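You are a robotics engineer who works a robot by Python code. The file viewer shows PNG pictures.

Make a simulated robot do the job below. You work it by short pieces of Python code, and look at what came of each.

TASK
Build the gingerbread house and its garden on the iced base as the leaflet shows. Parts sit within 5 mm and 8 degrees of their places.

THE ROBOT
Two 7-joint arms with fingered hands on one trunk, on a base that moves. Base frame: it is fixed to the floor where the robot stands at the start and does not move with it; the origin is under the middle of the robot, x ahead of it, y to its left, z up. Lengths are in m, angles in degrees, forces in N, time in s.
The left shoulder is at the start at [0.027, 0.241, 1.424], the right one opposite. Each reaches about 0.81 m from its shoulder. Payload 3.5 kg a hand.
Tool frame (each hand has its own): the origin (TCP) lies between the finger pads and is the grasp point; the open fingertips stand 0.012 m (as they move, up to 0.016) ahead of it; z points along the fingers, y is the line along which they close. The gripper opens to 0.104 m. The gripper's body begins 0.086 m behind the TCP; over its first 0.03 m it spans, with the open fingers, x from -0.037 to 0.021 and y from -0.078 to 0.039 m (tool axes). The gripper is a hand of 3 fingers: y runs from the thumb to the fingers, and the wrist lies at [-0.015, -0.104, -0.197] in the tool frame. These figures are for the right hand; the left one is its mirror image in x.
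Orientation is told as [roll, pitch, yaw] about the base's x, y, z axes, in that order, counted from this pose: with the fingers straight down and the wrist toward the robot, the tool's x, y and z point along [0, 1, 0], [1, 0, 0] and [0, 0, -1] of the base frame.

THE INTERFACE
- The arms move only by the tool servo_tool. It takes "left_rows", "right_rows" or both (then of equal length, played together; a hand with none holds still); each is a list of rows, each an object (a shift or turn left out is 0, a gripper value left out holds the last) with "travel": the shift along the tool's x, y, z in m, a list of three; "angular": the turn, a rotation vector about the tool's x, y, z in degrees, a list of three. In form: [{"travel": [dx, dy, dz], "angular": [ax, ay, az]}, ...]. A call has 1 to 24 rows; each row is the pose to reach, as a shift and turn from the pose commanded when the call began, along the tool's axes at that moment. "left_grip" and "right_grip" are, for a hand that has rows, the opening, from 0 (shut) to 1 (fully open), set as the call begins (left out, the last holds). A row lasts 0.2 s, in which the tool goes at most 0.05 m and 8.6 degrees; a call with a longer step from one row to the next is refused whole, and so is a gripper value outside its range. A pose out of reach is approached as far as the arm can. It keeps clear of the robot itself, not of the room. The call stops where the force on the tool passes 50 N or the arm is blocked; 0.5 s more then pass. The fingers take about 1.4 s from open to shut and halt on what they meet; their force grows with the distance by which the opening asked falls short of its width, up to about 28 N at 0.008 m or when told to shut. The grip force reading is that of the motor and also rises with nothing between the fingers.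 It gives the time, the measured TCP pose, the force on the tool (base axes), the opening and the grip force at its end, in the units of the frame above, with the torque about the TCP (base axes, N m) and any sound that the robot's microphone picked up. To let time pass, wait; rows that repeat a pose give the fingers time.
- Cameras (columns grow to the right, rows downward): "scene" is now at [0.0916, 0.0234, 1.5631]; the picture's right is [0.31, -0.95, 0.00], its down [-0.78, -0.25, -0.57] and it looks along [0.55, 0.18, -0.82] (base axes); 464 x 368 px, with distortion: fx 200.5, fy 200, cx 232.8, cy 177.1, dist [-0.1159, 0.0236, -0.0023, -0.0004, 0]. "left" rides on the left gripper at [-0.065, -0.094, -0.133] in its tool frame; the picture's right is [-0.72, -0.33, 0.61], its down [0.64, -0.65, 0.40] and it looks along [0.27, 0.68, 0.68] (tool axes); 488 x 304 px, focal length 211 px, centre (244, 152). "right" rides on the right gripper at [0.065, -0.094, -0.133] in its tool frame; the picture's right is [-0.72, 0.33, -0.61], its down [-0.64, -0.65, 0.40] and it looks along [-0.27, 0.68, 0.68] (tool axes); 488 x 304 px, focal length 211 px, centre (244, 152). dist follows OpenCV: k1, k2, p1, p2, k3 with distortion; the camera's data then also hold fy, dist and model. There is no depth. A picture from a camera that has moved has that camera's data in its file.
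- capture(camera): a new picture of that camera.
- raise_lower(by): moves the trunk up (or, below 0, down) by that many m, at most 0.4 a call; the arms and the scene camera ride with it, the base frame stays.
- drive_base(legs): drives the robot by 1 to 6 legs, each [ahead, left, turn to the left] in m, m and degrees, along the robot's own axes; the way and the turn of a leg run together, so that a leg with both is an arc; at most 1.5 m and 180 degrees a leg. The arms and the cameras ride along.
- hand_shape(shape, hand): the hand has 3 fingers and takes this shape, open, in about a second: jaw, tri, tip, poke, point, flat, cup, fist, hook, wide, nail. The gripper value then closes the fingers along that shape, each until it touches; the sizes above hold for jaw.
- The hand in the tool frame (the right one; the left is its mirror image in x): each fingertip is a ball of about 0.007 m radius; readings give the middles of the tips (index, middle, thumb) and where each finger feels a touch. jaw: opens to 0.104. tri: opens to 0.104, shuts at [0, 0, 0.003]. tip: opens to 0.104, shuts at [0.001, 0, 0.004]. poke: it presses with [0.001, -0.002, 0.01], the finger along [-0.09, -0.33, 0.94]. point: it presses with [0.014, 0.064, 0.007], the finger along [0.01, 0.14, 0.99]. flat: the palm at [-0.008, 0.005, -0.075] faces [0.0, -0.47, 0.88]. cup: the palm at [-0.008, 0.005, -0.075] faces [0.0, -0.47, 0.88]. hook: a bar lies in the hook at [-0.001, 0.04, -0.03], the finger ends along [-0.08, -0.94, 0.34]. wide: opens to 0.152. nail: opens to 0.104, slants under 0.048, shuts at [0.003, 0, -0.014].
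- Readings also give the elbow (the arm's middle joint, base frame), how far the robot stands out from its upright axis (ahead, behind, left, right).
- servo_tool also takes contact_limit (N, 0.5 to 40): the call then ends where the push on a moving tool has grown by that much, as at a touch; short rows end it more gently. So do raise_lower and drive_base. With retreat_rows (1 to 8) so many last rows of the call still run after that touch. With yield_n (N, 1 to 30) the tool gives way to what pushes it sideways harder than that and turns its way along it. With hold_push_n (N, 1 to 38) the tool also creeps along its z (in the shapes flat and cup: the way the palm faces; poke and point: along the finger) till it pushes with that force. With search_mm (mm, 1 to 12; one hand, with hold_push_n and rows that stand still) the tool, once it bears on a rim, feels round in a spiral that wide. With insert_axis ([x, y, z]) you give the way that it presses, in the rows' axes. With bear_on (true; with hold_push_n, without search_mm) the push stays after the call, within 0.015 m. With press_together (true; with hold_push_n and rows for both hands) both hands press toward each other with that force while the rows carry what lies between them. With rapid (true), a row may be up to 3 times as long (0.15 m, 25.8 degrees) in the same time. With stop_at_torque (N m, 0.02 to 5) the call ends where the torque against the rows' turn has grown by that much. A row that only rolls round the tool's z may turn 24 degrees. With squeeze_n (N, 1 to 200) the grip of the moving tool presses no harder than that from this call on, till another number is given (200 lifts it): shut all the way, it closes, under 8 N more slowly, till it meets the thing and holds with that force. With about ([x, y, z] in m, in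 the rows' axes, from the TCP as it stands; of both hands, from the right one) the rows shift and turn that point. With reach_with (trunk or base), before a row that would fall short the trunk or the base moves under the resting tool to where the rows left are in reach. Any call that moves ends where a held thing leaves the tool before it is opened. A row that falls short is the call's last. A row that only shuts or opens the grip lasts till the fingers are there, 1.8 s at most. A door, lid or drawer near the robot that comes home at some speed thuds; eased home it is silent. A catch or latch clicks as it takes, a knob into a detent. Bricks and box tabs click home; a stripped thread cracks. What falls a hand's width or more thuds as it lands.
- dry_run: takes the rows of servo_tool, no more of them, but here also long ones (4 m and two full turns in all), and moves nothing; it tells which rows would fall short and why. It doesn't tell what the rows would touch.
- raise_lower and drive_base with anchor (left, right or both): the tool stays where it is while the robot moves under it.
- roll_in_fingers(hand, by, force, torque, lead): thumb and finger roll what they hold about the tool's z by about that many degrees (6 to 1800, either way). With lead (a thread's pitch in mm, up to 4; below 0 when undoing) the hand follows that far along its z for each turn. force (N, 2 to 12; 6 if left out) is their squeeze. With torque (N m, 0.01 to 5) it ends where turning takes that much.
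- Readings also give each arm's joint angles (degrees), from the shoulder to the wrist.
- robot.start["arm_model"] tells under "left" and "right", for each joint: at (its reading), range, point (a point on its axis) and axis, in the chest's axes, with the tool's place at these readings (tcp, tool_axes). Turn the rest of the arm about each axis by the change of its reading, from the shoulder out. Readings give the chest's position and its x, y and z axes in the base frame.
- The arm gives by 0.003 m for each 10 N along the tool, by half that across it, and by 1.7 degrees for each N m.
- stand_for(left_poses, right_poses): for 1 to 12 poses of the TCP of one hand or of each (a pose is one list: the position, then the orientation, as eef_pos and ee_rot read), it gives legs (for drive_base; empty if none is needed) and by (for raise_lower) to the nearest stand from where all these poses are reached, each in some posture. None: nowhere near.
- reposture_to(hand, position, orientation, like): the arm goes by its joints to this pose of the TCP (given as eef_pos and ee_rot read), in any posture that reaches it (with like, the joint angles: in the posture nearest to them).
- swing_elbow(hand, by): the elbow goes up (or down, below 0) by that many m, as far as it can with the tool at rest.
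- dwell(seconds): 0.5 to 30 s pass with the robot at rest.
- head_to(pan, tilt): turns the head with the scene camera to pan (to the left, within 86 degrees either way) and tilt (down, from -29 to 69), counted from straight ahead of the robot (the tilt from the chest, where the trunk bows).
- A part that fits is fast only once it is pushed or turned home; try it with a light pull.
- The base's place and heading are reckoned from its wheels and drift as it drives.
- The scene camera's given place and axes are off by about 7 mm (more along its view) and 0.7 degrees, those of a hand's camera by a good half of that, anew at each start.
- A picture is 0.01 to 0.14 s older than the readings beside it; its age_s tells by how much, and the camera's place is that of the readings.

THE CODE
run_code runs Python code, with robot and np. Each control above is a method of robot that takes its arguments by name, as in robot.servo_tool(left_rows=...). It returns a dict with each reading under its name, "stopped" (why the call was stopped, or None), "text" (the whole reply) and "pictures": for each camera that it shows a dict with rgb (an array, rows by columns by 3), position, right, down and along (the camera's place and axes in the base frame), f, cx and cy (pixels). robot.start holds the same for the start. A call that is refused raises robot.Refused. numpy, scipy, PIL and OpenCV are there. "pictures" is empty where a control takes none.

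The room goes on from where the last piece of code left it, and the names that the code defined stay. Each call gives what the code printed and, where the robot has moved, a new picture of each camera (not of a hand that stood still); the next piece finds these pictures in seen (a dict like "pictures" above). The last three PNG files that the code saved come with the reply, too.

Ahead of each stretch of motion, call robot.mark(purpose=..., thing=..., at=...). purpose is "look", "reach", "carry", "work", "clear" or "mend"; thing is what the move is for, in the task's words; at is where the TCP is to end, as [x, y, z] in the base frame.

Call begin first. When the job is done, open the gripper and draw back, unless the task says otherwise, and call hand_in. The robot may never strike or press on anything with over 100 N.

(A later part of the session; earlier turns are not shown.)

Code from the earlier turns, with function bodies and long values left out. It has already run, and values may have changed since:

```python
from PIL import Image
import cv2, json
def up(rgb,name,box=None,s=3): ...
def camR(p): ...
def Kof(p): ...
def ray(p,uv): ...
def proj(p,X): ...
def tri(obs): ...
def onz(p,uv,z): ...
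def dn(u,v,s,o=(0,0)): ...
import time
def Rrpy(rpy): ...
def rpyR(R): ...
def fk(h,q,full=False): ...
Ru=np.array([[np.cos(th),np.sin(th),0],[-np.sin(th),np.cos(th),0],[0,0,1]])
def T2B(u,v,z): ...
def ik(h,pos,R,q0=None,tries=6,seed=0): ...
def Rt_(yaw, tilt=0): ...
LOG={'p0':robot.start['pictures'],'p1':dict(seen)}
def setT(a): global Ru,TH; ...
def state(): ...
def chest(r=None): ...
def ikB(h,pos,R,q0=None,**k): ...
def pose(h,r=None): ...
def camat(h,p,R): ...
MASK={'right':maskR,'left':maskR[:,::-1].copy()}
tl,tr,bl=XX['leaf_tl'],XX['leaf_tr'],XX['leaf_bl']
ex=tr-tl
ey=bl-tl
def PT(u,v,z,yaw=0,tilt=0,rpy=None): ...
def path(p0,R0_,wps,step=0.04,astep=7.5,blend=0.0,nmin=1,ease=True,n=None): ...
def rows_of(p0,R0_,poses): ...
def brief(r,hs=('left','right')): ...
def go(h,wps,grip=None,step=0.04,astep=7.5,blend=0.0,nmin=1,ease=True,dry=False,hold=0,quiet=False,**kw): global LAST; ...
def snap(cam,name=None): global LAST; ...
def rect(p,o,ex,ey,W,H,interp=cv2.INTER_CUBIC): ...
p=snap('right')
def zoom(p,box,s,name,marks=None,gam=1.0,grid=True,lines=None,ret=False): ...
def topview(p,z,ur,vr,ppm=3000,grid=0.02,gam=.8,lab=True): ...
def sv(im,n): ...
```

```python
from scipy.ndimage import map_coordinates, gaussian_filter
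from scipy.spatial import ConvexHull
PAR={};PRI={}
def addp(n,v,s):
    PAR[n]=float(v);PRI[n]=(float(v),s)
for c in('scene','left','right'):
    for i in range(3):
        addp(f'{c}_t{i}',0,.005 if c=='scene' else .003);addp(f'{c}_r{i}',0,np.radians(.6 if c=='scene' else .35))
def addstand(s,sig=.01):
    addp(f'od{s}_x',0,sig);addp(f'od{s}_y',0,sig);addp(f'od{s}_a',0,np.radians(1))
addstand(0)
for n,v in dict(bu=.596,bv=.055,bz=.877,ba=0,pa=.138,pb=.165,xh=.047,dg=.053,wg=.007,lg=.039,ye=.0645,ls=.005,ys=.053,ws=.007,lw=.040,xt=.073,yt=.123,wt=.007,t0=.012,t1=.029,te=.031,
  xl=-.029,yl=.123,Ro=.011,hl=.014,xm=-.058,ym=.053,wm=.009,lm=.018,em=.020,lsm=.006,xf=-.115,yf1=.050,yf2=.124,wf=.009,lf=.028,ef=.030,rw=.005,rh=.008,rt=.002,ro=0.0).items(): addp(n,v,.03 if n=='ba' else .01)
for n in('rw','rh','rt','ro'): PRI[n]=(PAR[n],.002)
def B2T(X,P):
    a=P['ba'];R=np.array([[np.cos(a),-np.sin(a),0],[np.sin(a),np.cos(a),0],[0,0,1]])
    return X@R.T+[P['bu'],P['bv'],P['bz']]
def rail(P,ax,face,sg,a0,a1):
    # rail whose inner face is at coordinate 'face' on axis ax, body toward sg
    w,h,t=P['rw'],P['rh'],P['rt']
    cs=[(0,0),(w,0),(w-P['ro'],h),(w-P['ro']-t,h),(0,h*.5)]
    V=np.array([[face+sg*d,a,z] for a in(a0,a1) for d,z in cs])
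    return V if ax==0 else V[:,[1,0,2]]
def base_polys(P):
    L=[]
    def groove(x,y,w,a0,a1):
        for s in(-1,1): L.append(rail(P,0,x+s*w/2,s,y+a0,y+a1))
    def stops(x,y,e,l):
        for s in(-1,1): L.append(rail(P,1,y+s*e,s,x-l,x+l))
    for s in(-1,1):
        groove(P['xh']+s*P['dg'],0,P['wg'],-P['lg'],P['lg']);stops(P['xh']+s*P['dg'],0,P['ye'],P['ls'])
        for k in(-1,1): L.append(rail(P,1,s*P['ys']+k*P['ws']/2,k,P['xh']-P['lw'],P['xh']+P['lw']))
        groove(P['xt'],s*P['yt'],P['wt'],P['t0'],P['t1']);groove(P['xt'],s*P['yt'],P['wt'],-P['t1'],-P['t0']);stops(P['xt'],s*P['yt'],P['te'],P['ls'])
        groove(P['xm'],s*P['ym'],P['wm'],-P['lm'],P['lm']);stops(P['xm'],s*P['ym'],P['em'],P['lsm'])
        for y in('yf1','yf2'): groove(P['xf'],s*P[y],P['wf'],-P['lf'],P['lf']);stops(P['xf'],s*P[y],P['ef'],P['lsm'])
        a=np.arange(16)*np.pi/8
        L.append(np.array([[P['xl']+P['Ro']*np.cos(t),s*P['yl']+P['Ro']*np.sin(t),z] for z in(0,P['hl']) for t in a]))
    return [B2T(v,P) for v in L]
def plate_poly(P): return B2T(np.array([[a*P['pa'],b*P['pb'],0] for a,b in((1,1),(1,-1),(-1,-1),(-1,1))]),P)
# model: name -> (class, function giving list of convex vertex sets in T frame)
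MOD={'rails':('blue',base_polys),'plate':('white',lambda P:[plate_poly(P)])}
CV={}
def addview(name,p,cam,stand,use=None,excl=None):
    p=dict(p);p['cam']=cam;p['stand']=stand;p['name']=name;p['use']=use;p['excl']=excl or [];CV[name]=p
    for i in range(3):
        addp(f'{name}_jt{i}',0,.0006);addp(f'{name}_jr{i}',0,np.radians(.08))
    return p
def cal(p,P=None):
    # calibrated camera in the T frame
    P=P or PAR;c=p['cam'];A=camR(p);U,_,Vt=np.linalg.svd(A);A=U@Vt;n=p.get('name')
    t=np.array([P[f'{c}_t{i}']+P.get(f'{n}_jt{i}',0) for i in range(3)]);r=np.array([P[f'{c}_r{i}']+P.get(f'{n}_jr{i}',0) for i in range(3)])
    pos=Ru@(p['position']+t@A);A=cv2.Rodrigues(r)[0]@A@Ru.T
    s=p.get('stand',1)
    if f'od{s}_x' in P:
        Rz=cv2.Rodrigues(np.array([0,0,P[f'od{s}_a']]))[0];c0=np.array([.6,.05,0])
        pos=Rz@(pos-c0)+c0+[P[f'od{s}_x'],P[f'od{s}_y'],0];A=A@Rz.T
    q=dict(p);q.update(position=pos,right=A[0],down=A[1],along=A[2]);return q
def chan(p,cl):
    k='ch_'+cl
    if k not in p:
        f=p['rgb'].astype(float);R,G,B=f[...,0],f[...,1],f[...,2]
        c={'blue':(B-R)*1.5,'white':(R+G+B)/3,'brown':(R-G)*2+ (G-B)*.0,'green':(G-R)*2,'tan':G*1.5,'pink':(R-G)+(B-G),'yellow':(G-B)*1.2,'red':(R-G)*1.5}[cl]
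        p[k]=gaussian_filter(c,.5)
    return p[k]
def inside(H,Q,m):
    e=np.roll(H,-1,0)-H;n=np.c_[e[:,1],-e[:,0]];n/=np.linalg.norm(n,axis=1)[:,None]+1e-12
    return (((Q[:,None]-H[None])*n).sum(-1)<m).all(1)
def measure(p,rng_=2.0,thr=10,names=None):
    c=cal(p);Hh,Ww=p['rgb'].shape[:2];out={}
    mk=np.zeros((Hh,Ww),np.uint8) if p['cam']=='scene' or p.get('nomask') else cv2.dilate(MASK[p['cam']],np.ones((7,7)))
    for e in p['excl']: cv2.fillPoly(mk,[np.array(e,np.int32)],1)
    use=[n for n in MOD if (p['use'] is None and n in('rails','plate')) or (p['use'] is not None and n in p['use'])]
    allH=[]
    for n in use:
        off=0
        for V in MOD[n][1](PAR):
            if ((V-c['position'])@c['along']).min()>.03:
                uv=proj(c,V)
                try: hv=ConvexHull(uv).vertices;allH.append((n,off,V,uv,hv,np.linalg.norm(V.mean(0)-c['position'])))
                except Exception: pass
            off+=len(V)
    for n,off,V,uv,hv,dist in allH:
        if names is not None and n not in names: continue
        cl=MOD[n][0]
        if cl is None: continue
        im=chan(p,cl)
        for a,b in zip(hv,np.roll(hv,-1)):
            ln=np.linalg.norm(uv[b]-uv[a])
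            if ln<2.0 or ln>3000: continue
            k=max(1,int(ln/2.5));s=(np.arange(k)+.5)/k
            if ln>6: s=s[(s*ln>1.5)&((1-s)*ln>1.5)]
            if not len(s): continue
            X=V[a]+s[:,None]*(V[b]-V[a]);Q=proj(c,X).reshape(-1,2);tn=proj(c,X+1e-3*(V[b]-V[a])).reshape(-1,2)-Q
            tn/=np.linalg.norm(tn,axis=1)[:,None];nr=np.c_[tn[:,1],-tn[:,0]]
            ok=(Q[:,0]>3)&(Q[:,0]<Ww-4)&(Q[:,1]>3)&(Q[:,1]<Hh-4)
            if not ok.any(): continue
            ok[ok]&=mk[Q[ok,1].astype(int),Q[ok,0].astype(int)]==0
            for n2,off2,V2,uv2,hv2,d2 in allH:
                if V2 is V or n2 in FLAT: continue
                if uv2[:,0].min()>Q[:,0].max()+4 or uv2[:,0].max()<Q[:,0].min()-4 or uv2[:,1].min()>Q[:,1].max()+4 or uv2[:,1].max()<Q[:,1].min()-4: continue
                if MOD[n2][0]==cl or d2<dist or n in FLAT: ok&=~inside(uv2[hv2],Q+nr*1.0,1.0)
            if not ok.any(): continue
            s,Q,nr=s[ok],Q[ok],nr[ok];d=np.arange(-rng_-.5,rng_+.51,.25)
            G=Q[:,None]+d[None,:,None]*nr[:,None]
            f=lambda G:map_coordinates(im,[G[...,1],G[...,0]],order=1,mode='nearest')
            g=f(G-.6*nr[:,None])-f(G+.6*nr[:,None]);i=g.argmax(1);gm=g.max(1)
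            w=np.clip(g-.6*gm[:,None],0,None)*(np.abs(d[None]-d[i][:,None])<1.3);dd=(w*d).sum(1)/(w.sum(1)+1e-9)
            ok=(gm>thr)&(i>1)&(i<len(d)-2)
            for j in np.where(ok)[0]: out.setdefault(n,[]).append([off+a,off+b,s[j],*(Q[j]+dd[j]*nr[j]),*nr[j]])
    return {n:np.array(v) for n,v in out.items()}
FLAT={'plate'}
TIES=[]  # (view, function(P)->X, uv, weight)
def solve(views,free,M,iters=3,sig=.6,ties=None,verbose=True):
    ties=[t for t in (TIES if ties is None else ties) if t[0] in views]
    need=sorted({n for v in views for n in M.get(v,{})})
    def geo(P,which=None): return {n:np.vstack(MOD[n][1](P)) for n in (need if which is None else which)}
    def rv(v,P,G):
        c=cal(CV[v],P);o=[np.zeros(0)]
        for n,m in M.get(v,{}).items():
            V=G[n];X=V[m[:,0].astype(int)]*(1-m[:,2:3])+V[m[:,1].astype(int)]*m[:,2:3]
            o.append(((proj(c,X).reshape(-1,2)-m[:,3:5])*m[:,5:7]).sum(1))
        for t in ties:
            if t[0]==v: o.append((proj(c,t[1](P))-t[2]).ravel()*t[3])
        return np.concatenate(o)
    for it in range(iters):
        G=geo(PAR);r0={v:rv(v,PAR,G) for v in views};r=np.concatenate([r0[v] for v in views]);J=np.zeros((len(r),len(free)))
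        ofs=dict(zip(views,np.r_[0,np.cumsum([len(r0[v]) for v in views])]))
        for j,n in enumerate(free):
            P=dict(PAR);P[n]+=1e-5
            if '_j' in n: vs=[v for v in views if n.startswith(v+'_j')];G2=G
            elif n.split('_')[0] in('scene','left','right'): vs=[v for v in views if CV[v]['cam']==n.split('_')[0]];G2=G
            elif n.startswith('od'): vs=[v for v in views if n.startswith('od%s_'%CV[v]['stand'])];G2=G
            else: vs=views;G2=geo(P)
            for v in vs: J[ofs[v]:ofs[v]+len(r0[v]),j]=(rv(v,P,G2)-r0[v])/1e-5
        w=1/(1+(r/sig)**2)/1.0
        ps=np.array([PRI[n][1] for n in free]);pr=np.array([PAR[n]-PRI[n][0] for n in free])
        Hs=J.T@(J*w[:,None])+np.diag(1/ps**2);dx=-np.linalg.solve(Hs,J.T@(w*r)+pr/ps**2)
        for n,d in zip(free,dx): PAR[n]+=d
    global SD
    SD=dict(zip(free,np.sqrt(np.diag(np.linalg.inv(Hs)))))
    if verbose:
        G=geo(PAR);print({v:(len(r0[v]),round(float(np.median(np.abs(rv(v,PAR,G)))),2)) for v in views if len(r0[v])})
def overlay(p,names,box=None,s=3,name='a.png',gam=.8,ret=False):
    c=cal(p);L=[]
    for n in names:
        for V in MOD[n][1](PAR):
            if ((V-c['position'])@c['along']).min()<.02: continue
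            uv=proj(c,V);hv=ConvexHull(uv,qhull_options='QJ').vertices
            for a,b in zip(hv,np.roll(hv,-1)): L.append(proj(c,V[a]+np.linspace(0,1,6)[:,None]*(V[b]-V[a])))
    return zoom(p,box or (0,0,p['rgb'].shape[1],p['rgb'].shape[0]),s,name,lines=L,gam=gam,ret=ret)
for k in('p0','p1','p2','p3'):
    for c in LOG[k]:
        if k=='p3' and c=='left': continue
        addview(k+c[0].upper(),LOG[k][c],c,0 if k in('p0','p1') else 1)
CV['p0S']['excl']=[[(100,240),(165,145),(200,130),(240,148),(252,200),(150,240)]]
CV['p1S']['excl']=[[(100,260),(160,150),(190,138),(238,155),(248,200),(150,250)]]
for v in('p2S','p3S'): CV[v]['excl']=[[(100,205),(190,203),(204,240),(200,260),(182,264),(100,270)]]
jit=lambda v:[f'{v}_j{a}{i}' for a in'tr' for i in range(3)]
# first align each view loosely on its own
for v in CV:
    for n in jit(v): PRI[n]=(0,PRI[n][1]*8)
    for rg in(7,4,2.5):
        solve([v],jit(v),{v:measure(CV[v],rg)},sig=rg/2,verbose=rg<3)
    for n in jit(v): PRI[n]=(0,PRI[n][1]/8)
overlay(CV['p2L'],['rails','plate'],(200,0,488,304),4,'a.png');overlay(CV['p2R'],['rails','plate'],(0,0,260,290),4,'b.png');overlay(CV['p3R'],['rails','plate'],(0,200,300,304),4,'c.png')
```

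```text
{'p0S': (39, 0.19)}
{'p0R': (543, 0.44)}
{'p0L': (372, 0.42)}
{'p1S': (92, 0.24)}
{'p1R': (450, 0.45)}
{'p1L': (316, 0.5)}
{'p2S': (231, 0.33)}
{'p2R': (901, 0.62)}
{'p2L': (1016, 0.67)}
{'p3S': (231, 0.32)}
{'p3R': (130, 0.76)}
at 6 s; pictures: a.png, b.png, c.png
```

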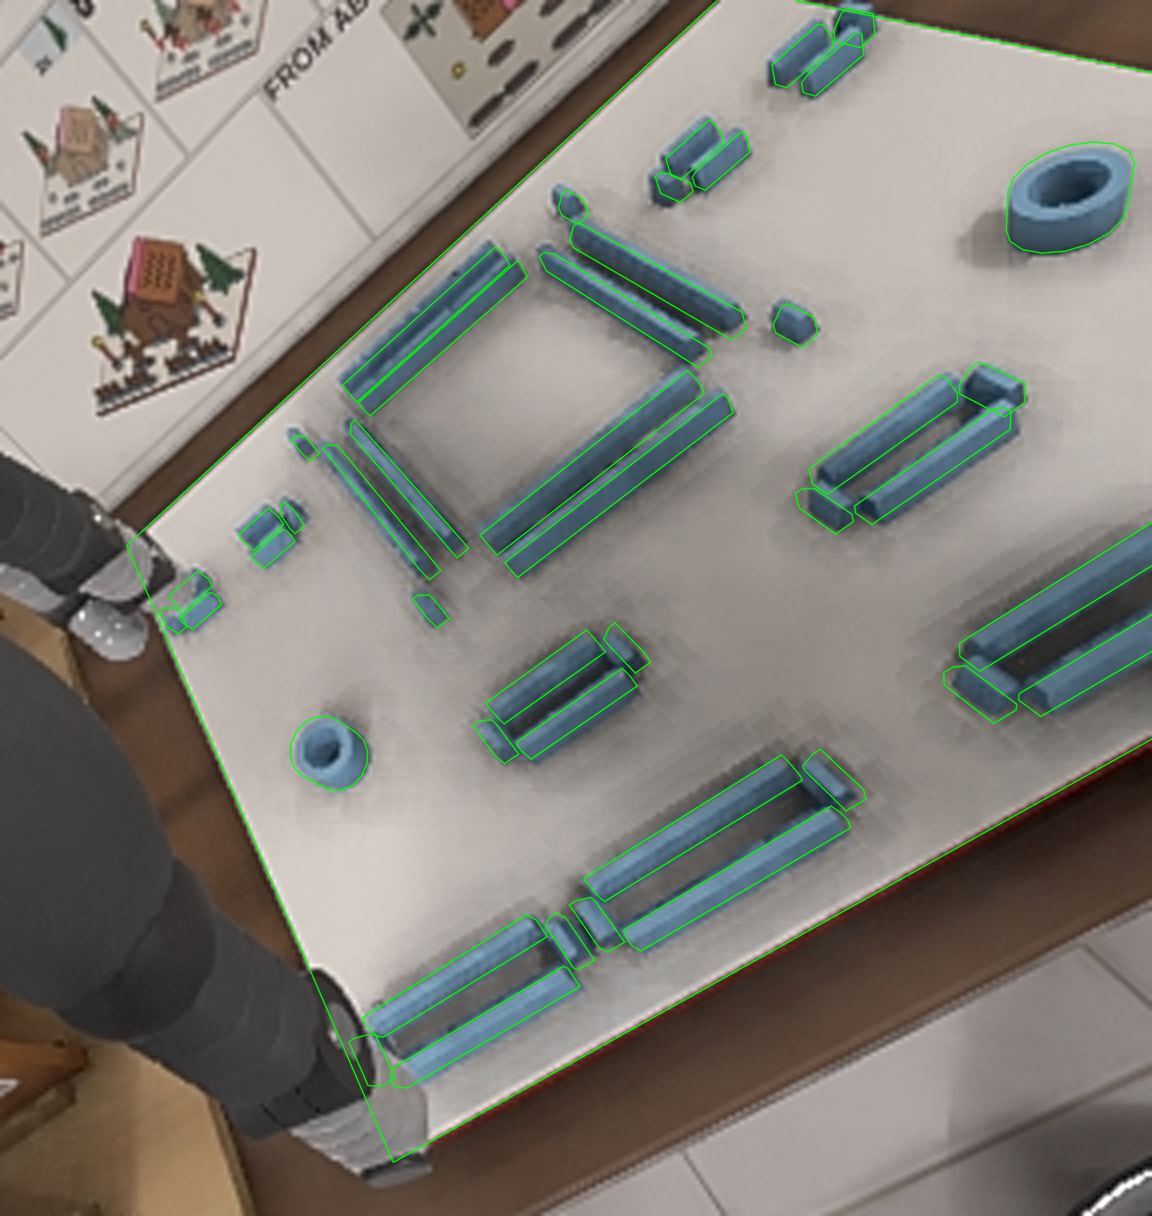

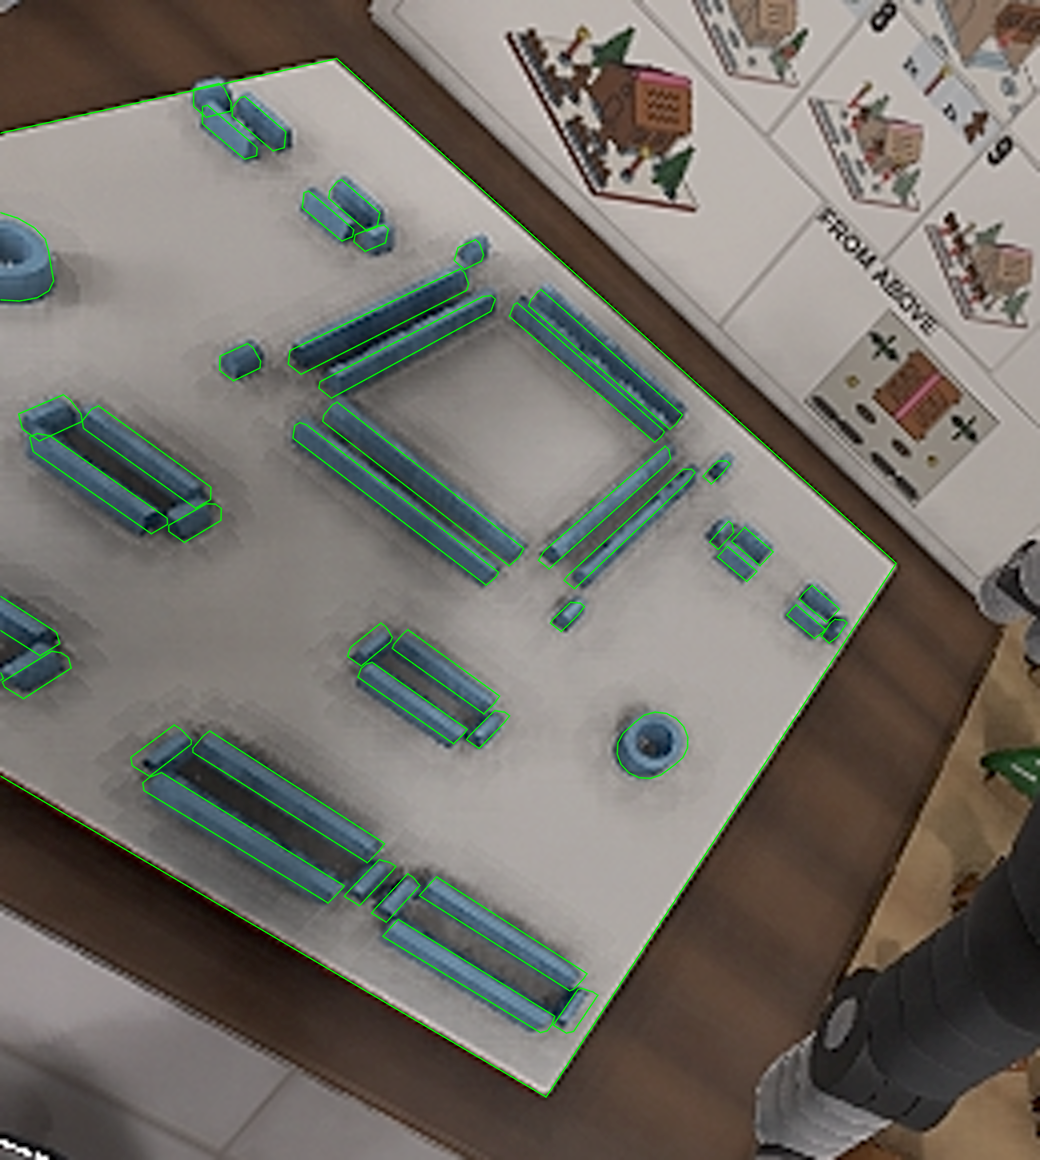

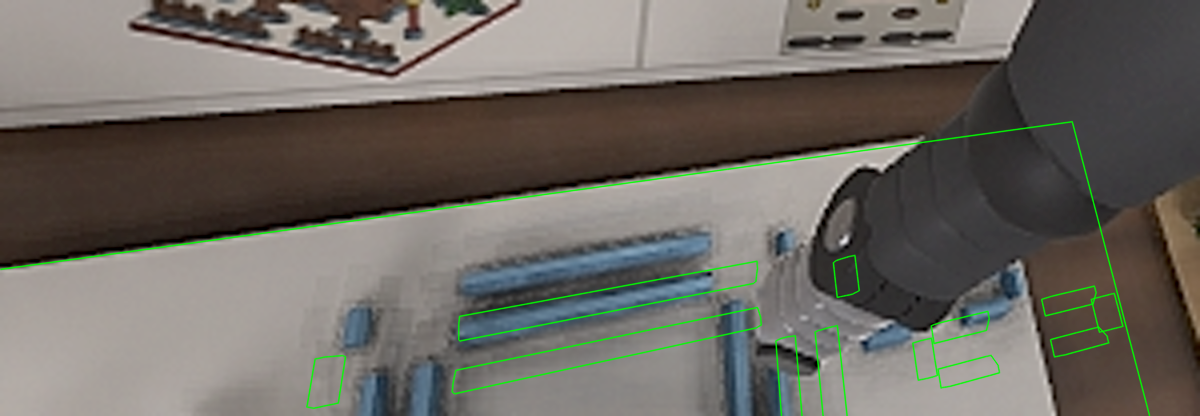

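```python
shape=['pa','pb','xh','dg','wg','lg','ye','ls','ys','ws','lw','xt','yt','wt','t0','t1','te','xl','yl','Ro','hl','xm','ym','wm','lm','em','lsm','xf','yf1','yf2','wf','lf','ef','rw','rh','rt','ro']
mount=[f'{c}_{a}{i}' for c in('scene','left','right') for a in'tr' for i in range(3)]
bpose=['bu','bv','bz','ba']
def allfree(vs,extra=()): return mount+bpose+[n for n in PAR if n.startswith('od')]+sum([jit(v) for v in vs],[])+list(extra)
for n in jit('p3R'): PAR[n]=0
vs=[v for v in CV if v!='p3R']
t=time.time()
for k in range(3):
    M={v:measure(CV[v],2) for v in vs};solve(vs,allfree(vs,shape),M,iters=2)
vs=list(CV)
for k in range(2):
    M={v:measure(CV[v],2.5-k) for v in vs};solve(vs,allfree(vs,shape),M,iters=2)
def show(ns): print(', '.join('%s %.2f(%.2f)'%((n,)+((np.degrees(PAR[n]),np.degrees(SD.get(n,0))) if ('_r' in n or '_jr' in n or n.endswith('_a') or n=='ba') else (PAR[n]*1e3,SD.get(n,0)*1e3))) for n in ns))
show(mount);show(bpose+['od0_x','od0_y','od0_a']);show(shape)
for v in vs: show(jit(v))
print(time.time()-t)
overlay(CV['p2L'],['rails','plate'],(200,0,488,304),5,'a.png');overlay(CV['p3R'],['rails','plate'],(0,200,300,304),4,'c.png')
```

```text
{'p0S': (39, 0.14), 'p0R': (539, 0.14), 'p0L': (372, 0.17), 'p1S': (91, 0.1), 'p1R': (438, 0.16), 'p1L': (315, 0.18), 'p2S': (230, 0.16), 'p2R': (881, 0.17), 'p2L': (985, 0.13), 'p3S': (231, 0.15)}
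{'p0S': (39, 0.14), 'p0R': (523, 0.12), 'p0L': (346, 0.14), 'p1S': (91, 0.09), 'p1R': (445, 0.12), 'p1L': (263, 0.12), 'p2S': (233, 0.13), 'p2R': (914, 0.14), 'p2L': (1032, 0.12), 'p3S': (236, 0.11)}
{'p0S': (40, 0.13), 'p0R': (529, 0.11), 'p0L': (345, 0.13), 'p1S': (95, 0.08), 'p1R': (427, 0.12), 'p1L': (265, 0.13), 'p2S': (234, 0.13), 'p2R': (919, 0.13), 'p2L': (1004, 0.11), 'p3S': (237, 0.11)}
{'p0S': (40, 0.12), 'p0R': (525, 0.12), 'p0L': (346, 0.12), 'p1S': (95, 0.08), 'p1R': (397, 0.12), 'p1L': (265, 0.13), 'p2S': (235, 0.14), 'p2R': (917, 0.13), 'p2L': (1004, 0.11), 'p3S': (237, 0.11), 'p3R': (173, 0.11)}
{'p0S': (40, 0.12), 'p0R': (527, 0.13), 'p0L': (347, 0.13), 'p1S': (93, 0.08), 'p1R': (400, 0.13), 'p1L': (268, 0.14), 'p2S': (232, 0.14), 'p2R': (918, 0.13), 'p2L': (1006, 0.11), 'p3S': (235, 0.11), 'p3R': (177, 0.11)}
scene_t0 -0.96(3.26), scene_t1 2.22(2.98), scene_t2 5.67(2.39), scene_r0 -0.24(0.21), scene_r1 0.25(0.24), scene_r2 -0.25(0.20), left_t0 -3.61(1.82), left_t1 -0.62(1.85), left_t2 2.96(1.89), left_r0 0.03(0.14), left_r1 0.41(0.12), left_r2 0.25(0.14), right_t0 2.99(1.64), right_t1 1.00(1.63), right_t2 -2.19(1.90), right_r0 -0.11(0.13), right_r1 -0.01(0.14), right_r2 0.24(0.13)
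bu 600.89(1.64), bv 56.90(1.63), bz 873.75(2.66), ba -0.31(0.17), od0_x 1.20(1.17), od0_y -2.33(1.12), od0_a -0.13(0.09)
pa 139.89(0.60), pb 169.81(0.73), xh 50.77(0.25), dg 54.94(0.26), wg 8.19(0.21), lg 39.76(0.28), ye 66.09(0.34), ls 4.58(0.26), ys 55.20(0.25), ws 8.12(0.19), lw 39.60(0.38), xt 75.89(0.41), yt 125.40(0.56), wt 7.85(0.51), t0 12.45(0.26), t1 29.32(0.39), te 33.14(0.31), xl -29.24(0.31), yl 125.40(0.59), Ro 10.90(0.18), hl 14.06(0.58), xm -59.23(0.30), ym 55.27(0.29), wm 7.99(0.21), lm 17.88(0.28), em 18.92(0.21), lsm 4.76(0.15), xf -116.44(0.51), yf1 52.14(0.28), yf2 126.55(0.60), wf 8.15(0.14), lf 27.94(0.24), ef 28.81(0.21), rw 6.81(0.10), rh 11.31(0.31), rt 2.54(0.32), ro 2.20(0.17)
p0S_jt0 -0.02(0.57), p0S_jt1 -0.00(0.57), p0S_jt2 0.02(0.60), p0S_jr0 0.00(0.06), p0S_jr1 0.01(0.06), p0S_jr2 -0.00(0.08)
p0R_jt0 0.12(0.52), p0R_jt1 -0.02(0.50), p0R_jt2 0.02(0.52), p0R_jr0 0.00(0.06), p0R_jr1 -0.01(0.06), p0R_jr2 -0.02(0.06)
p0L_jt0 -0.02(0.51), p0L_jt1 0.02(0.51), p0L_jt2 0.26(0.51), p0L_jr0 0.00(0.07), p0L_jr1 0.02(0.07), p0L_jr2 -0.00(0.07)
p1S_jt0 -0.07(0.57), p1S_jt1 0.06(0.56), p1S_jt2 0.03(0.59), p1S_jr0 0.02(0.06), p1S_jr1 0.02(0.06), p1S_jr2 0.00(0.08)
p1R_jt0 -0.23(0.52), p1R_jt1 0.41(0.48), p1R_jt2 0.08(0.51), p1R_jr0 0.03(0.06), p1R_jr1 -0.02(0.07), p1R_jr2 0.05(0.07)
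p1L_jt0 -0.17(0.49), p1L_jt1 -0.15(0.48), p1L_jt2 -0.06(0.52), p1L_jr0 -0.01(0.07), p1L_jr1 0.03(0.07), p1L_jr2 0.01(0.07)
p2S_jt0 0.05(0.55), p2S_jt1 -0.01(0.55), p2S_jt2 -0.00(0.57), p2S_jr0 -0.01(0.06), p2S_jr1 -0.01(0.06), p2S_jr2 -0.00(0.07)
p2R_jt0 0.10(0.52), p2R_jt1 -0.38(0.52), p2R_jt2 -0.38(0.51), p2R_jr0 -0.03(0.06), p2R_jr1 0.05(0.07), p2R_jr2 -0.04(0.06)
p2L_jt0 0.04(0.51), p2L_jt1 0.10(0.52), p2L_jt2 -0.08(0.51), p2L_jr0 0.01(0.07), p2L_jr1 -0.02(0.07), p2L_jr2 0.00(0.07)
p3S_jt0 0.03(0.55), p3S_jt1 -0.02(0.55), p3S_jt2 0.03(0.57), p3S_jr0 -0.01(0.06), p3S_jr1 -0.01(0.06), p3S_jr2 -0.00(0.07)
p3R_jt0 0.13(0.58), p3R_jt1 0.02(0.58), p3R_jt2 0.19(0.59), p3R_jr0 -0.01(0.08), p3R_jr1 -0.01(0.08), p3R_jr2 0.02(0.07)
22.370805740356445
at 6 s; pictures: a.png, c.png
```

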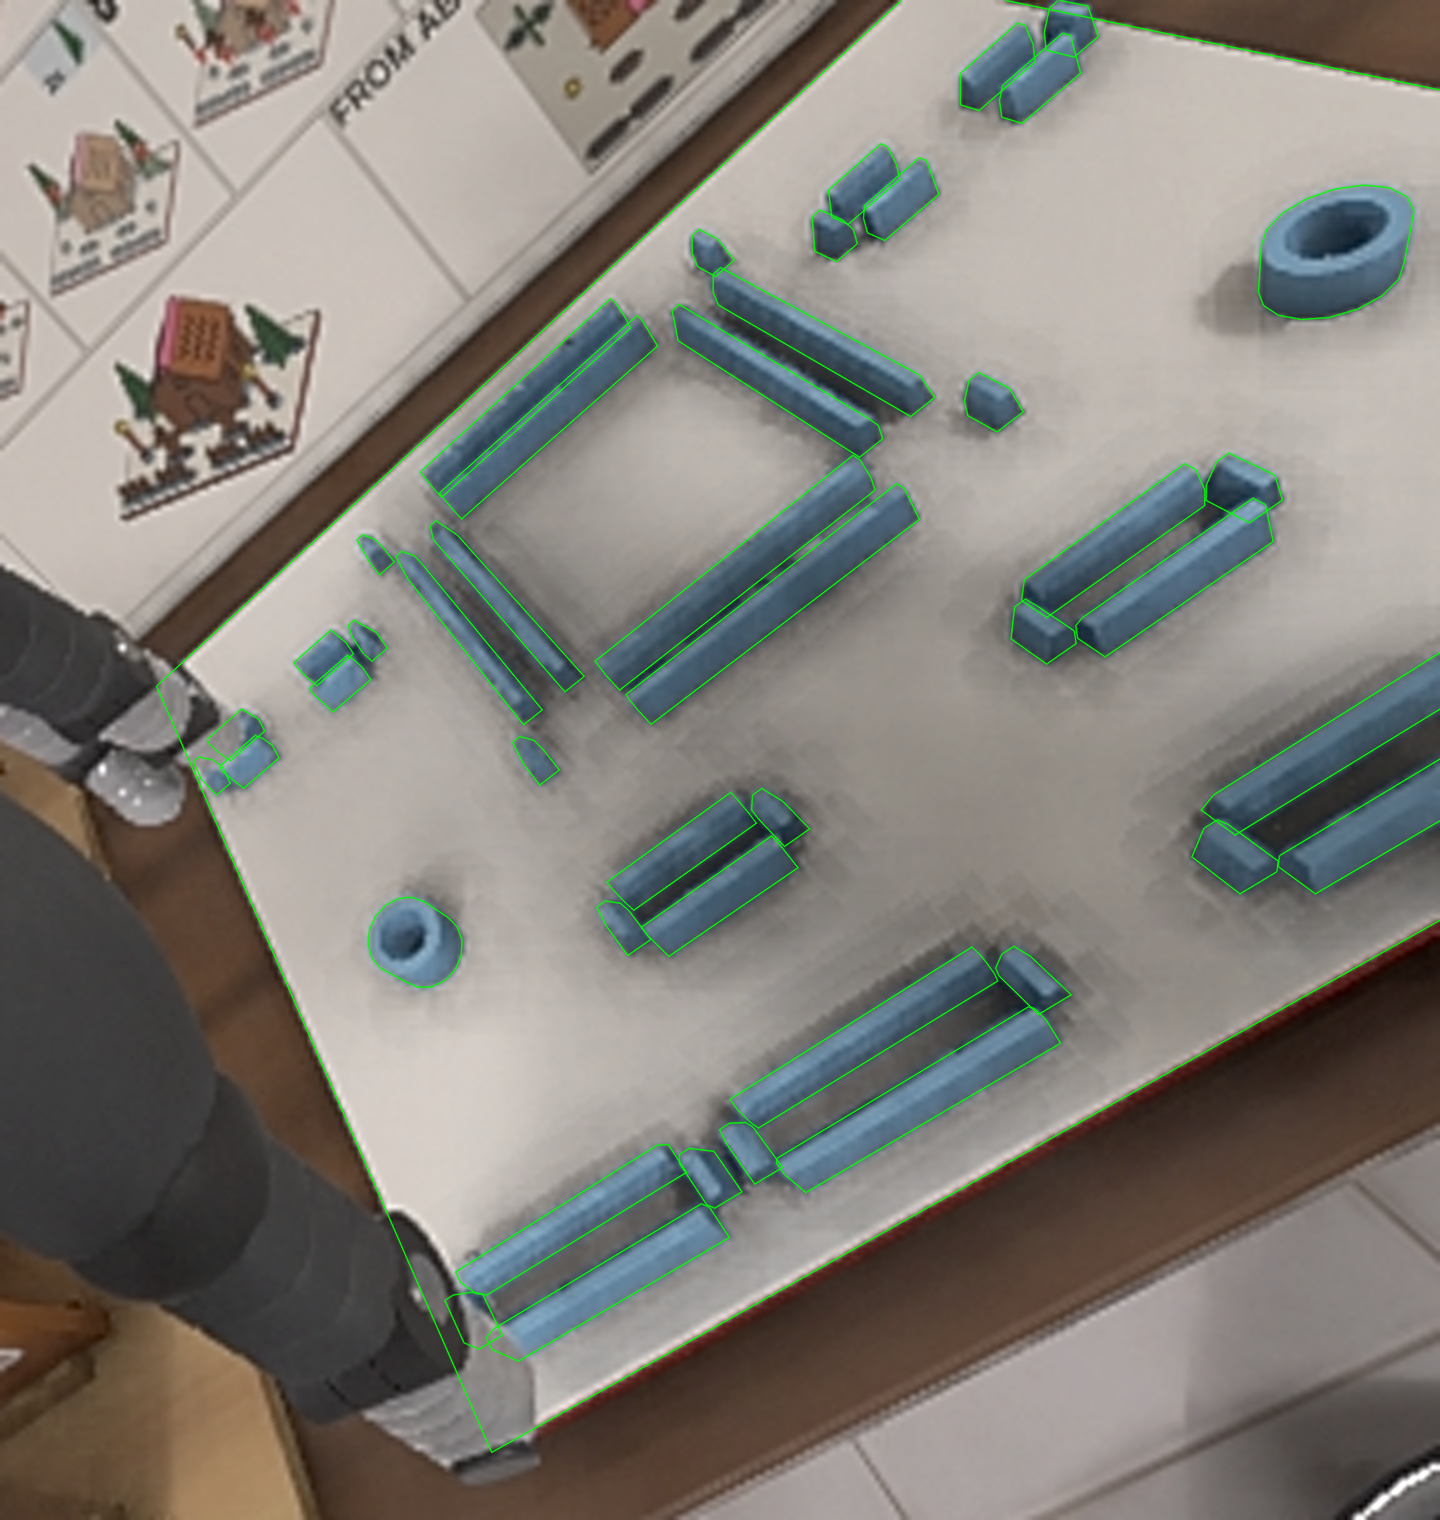

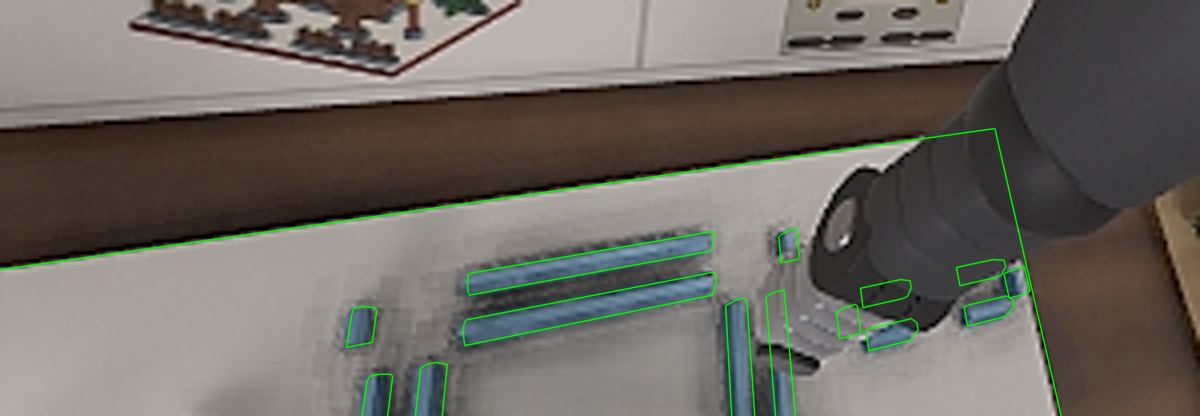

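```python
PRI['pa']=(.140,.0002);PRI['pb']=(.170,.0002)
solve(vs,allfree(vs,shape),M,iters=2);show(bpose)
zoom(CV['p1S'],(95,95,185,205),10,'a.png',gam=.7)
zoom(CV['p3S'],(85,160,185,280),10,'b.png',gam=.7)
im=np.hstack([zoom(CV['p0L'],(110,204,230,304),6,'',gam=.7,ret=True),zoom(CV['p2L'],(120,204,270,304),6,'',gam=.7,ret=True)]);sv(im,'c.png')
```

```text
{'p0S': (40, 0.12), 'p0R': (527, 0.13), 'p0L': (347, 0.13), 'p1S': (93, 0.08), 'p1R': (400, 0.13), 'p1L': (268, 0.14), 'p2S': (232, 0.14), 'p2R': (918, 0.13), 'p2L': (1006, 0.11), 'p3S': (235, 0.11), 'p3R': (177, 0.11)}
bu 601.05(1.58), bv 57.17(1.32), bz 873.38(1.92), ba -0.29(0.17)
at 6 s; pictures: a.png, b.png, c.png
```

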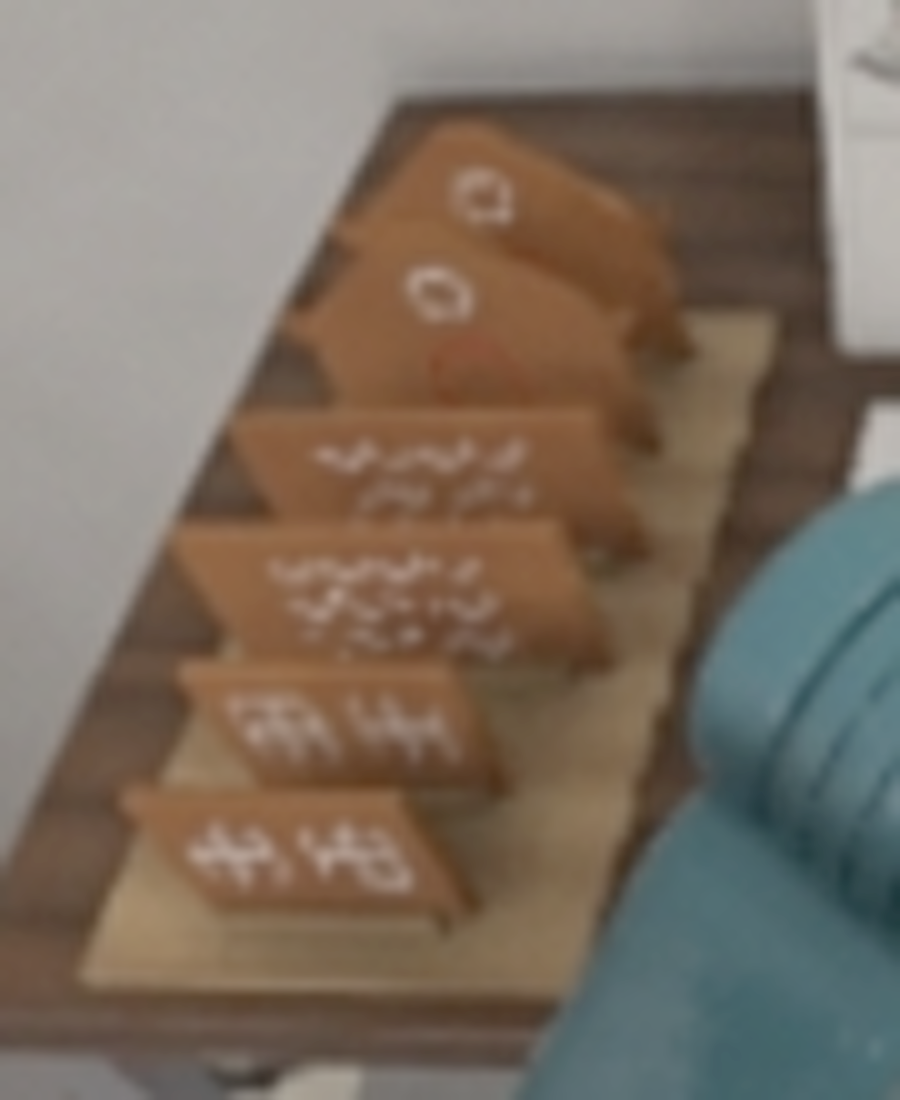

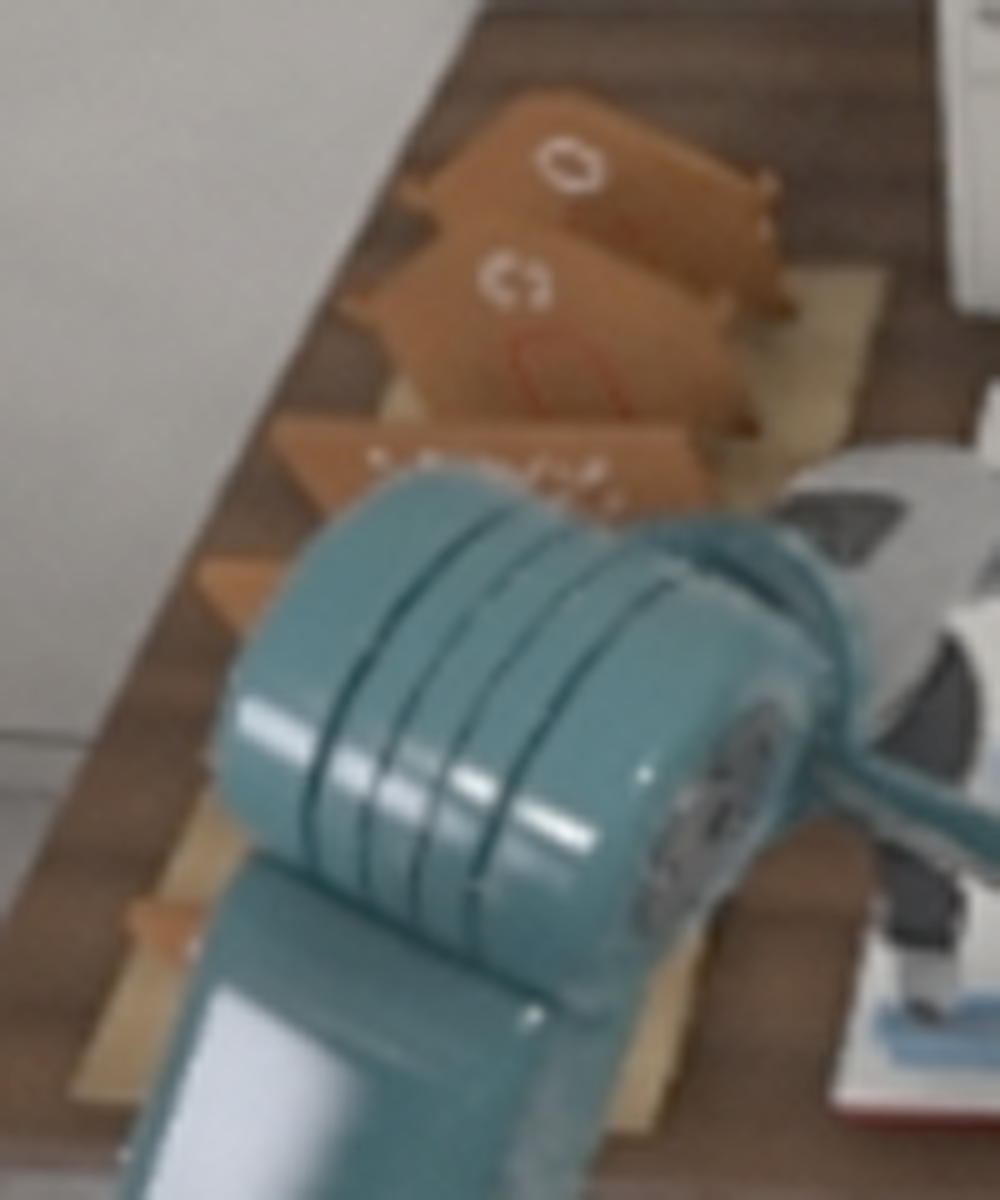

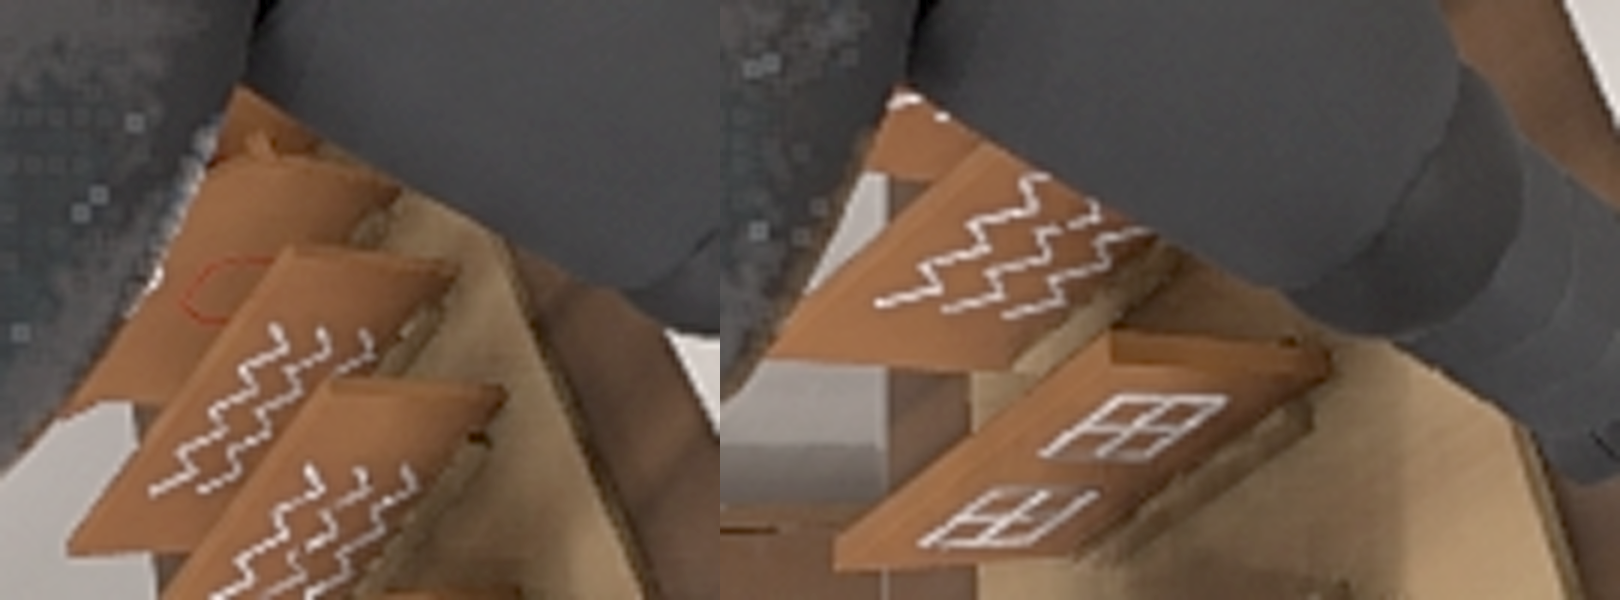

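```python
C={v:cal(CV[v]) for v in CV}
a=lambda u,v:(C['p1S'],dn(u,v,10,(95,95)));b=lambda u,v:(C['p3S'],dn(u,v,10,(85,160)))
c=lambda u,v:(C['p0L'],dn(u,v,6,(110,204)));d=lambda u,v:(C['p2L'],dn(u-720,v,6,(120,204)))
for n,ob in dict(g1win=[a(482,197),b(570,165)],g2win=[a(440,293),b(516,280)],g1top=[a(465,118),b(555,88)],r1tl=[a(231,417),b(272,425),c(68,553)],r1tr=[a(596,410),b(688,422),c(289,247)],r2tl=[a(168,532),b(196,563)],r2tr=[a(558,520),c(331,379),d(985,142)],
  w1tl=[a(180,665),d(835,540)],w1tr=[a(450,660),d(1112,333)],w2tl=[a(122,790),b(128,903)],g2hook=[a(628,312),b(722,293),c(262,135)],trayfr=[a(777,317),b(888,268)],traynl=[a(80,975),b(73,1093)]).items(): print(n,*tri(ob))
for n,ob in dict(g1=a(695,352),g2=a(662,447),r1=a(652,553),r2=a(612,664),w1=a(512,793),w2=a(476,912),r1b=c(455,275),r2b=c(503,398),w1b=d(1330,375)).items(): print(n,onz(*ob,.871))
```

```text
g1win [0.7755 0.3782 0.9591] [array([-0.1, -0. ]), array([0.1, 0. ])]
g2win [0.7214 0.3816 0.954 ] [array([-0.2, -0. ]), array([0.3, 0. ])]
g1top [0.7793 0.3734 0.9948] [array([-0., -0.]), array([0., 0.])]
r1tl [0.656  0.4495 0.9491] [array([-0.6,  0.1]), array([0.4, 0.3]), array([-0.2, -0.7])]
r1tr [0.6618 0.3036 0.9464] [array([-0.3, -0.1]), array([-0.1,  0.4]), array([ 0.1, -0.8])]
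r2tl [0.6071 0.4611 0.9378] [array([-0.4, -0.1]), array([0.4, 0. ])]
r2tr [0.5417 0.2582 1.0073] [array([1.7, 0.8]), array([-8.8,  8.1]), array([10.3, -8. ])]
w1tl [0.5407 0.4275 0.9399] [array([-0. , -0.1]), array([0.1, 0.1])]
w1tr [0.5395 0.324  0.9427] [array([0.1, 0.3]), array([-0.7, -0.5])]
w2tl [0.4871 0.43   0.9379] [array([-0.2, -0. ]), array([0.2, 0. ])]
g2hook [0.7296 0.3114 0.9376] [array([-0.3, -0.3]), array([0.3, 0.2]), array([0.3, 0.1])]
trayfr [0.8143 0.2853 0.8605] [array([-0.,  0.]), array([ 0.1, -0. ])]
traynl [0.4533 0.4704 0.8706] [array([-0.2, -0. ]), array([ 0.2, -0. ])]
g1 [0.779  0.3124 0.871 ]
g2 [0.719  0.3129 0.871 ]
r1 [0.6578 0.3023 0.871 ]
r2 [0.5991 0.3043 0.871 ]
w1 [0.5364 0.3276 0.871 ]
w2 [0.4836 0.3266 0.871 ]
r1b [0.6555 0.304  0.871 ]
r2b [0.5963 0.304  0.871 ]
w1b [0.5353 0.3285 0.871 ]
at 6 s; pictures: none, as the robot has not moved
```

```python
for n,v in dict(th=.007,gw=.065,ge=.068,gt=.008,gh=.123,rl=.073,rH=.078,wl=.050,wH=.068).items(): addp(n,v,.005)
PRI['th']=(.007,.001)
def prism(poly,t): return np.array([[x,y,z] for x in(-t/2,t/2) for y,z in poly])
SH={'gable':lambda P:[prism([(-P['gw'],0),(P['gw'],0),(P['gw'],P['ge']),(P['gt'],P['gh']),(-P['gt'],P['gh']),(-P['gw'],P['ge'])],P['th'])],
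'roof':lambda P:[prism([(-P['rl'],0),(P['rl'],0),(P['rl'],P['rH']),(-P['rl'],P['rH'])],P['th'])],
'wall':lambda P:[prism([(-P['wl'],0),(P['wl'],0),(P['wl'],P['wH']),(-P['wl'],P['wH'])],P['th'])]}
def ppose(n,P=None):
    P=P or PAR
    Rz=cv2.Rodrigues(np.array([0,0,P[n+'.yaw']]))[0];Ry=cv2.Rodrigues(np.array([0,P[n+'.pit'],0]))[0];Rx=cv2.Rodrigues(np.array([P[n+'.rol'],0,0]))[0]
    return np.array([P[n+'.u'],P[n+'.v'],P[n+'.z']]),Rz@Ry@Rx
def addpart(n,kind,u,v,z,yaw=0,pit=0,rol=0,cl='brown',sp=.01,sa=3):
    for k,x in zip('uvz',(u,v,z)): addp(n+'.'+k,x,sp)
    for k,x in zip(('yaw','pit','rol'),(yaw,pit,rol)): addp(n+'.'+k,np.radians(x),np.radians(sa))
    def f(P,n=n,kind=kind):
        p,R=ppose(n,P);return [V@R.T+p for V in SH[kind](P)]
    MOD[n]=(cl,f)
pp=lambda n:[n+'.'+k for k in('u','v','z','yaw','pit','rol')]
def showp(*ns):
    for n in ns: print(n,' '.join('%s %.1f(%.1f)'%((k.split('.')[1],)+((PAR[k]*1e3,SD.get(k,0)*1e3) if i<3 else (np.degrees(PAR[k]),np.degrees(SD.get(k,0))))) for i,k in enumerate(pp(n))))
for n,k,u in [('g1','gable',.781),('g2','gable',.721),('r1','roof',.660),('r2','roof',.600),('w1','wall',.540),('w2','wall',.481)]: addpart(n,k,u,.377,.870)
COL={'blue':(90,140,200),'white':(230,230,230),'brown':(170,100,50),'green':(30,140,50),'pink':(230,110,170),'yellow':(220,200,40),'red':(200,40,30),'tan':(190,160,100),None:(120,120,120)}
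def synth(h,pose_,names,s=1.5):
    c=camat(h,*pose_);c['cam']=h;c=cal(c);im=np.full((int(304*s),int(488*s),3),70,np.uint8);L=[]
    for n in names:
        for V in MOD[n][1](PAR):
            if ((V-c['position'])@c['along']).min()>.02: L.append((np.linalg.norm(V.mean(0)-c['position'])+(9 if n in FLAT else 0),V,MOD[n][0]))
    for d,V,cl in sorted(L,key=lambda a:-a[0]):
        H=cv2.convexHull((proj(c,V)*s).astype(np.int32));cv2.fillConvexPoly(im,H,COL[cl]);cv2.polylines(im,[H],True,(0,0,0))
    m=cv2.resize(MASK[h],im.shape[1::-1])>0;im[m]=im[m]//3
    return im
house=['g1','g2','r1','r2','w1','w2']
al=['plate','rails']+house
ims=[synth('left',PT(.62,.42,1.05,0),al),synth('left',PT(.68,.38,1.05,0),al),synth('right',PT(.72,-.12,1.0,70),al),synth('right',PT(.70,-.15,1.02,60),al)]
sv(np.vstack([np.hstack(ims[:2]),np.hstack(ims[2:])]),'a.png')
for a in [(.72,-.12,1.0,70),(.70,-.15,1.02,60),(.72,-.12,1.0,80)]: print(ikB('right',*PT(*a)))
print(ikB('left',*PT(.72,.377,.98)),ikB('left',*PT(.706,.057,.985)))
```

```text
(np.float64(7.484347346106472e-05), array([ 63.0203,  20.6088, -47.6334,  52.343 ,  78.8258, -71.0564, -54.2032]))
(np.float64(8.272414683128433e-05), array([ 57.1924,  29.8421, -44.1519,  70.8554,  73.6146, -70.7698, -36.8333]))
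(np.float64(9.048482922667148e-05), array([ 67.2051,  16.5507, -48.3743,  40.761 ,  83.3151, -76.0248, -69.2301]))
(np.float64(0.0002579808187838133), array([ 36.7324,  20.9677,  -3.9375,  77.438 ,  21.6852, -73.6127,  -1.1635])) (np.float64(0.00011431960924661706), array([ 40.8528, -10.1004, -26.7384,  73.6614,  -8.6399, -79.0723,  28.6641]))
at 6 s; pictures: a.png
```

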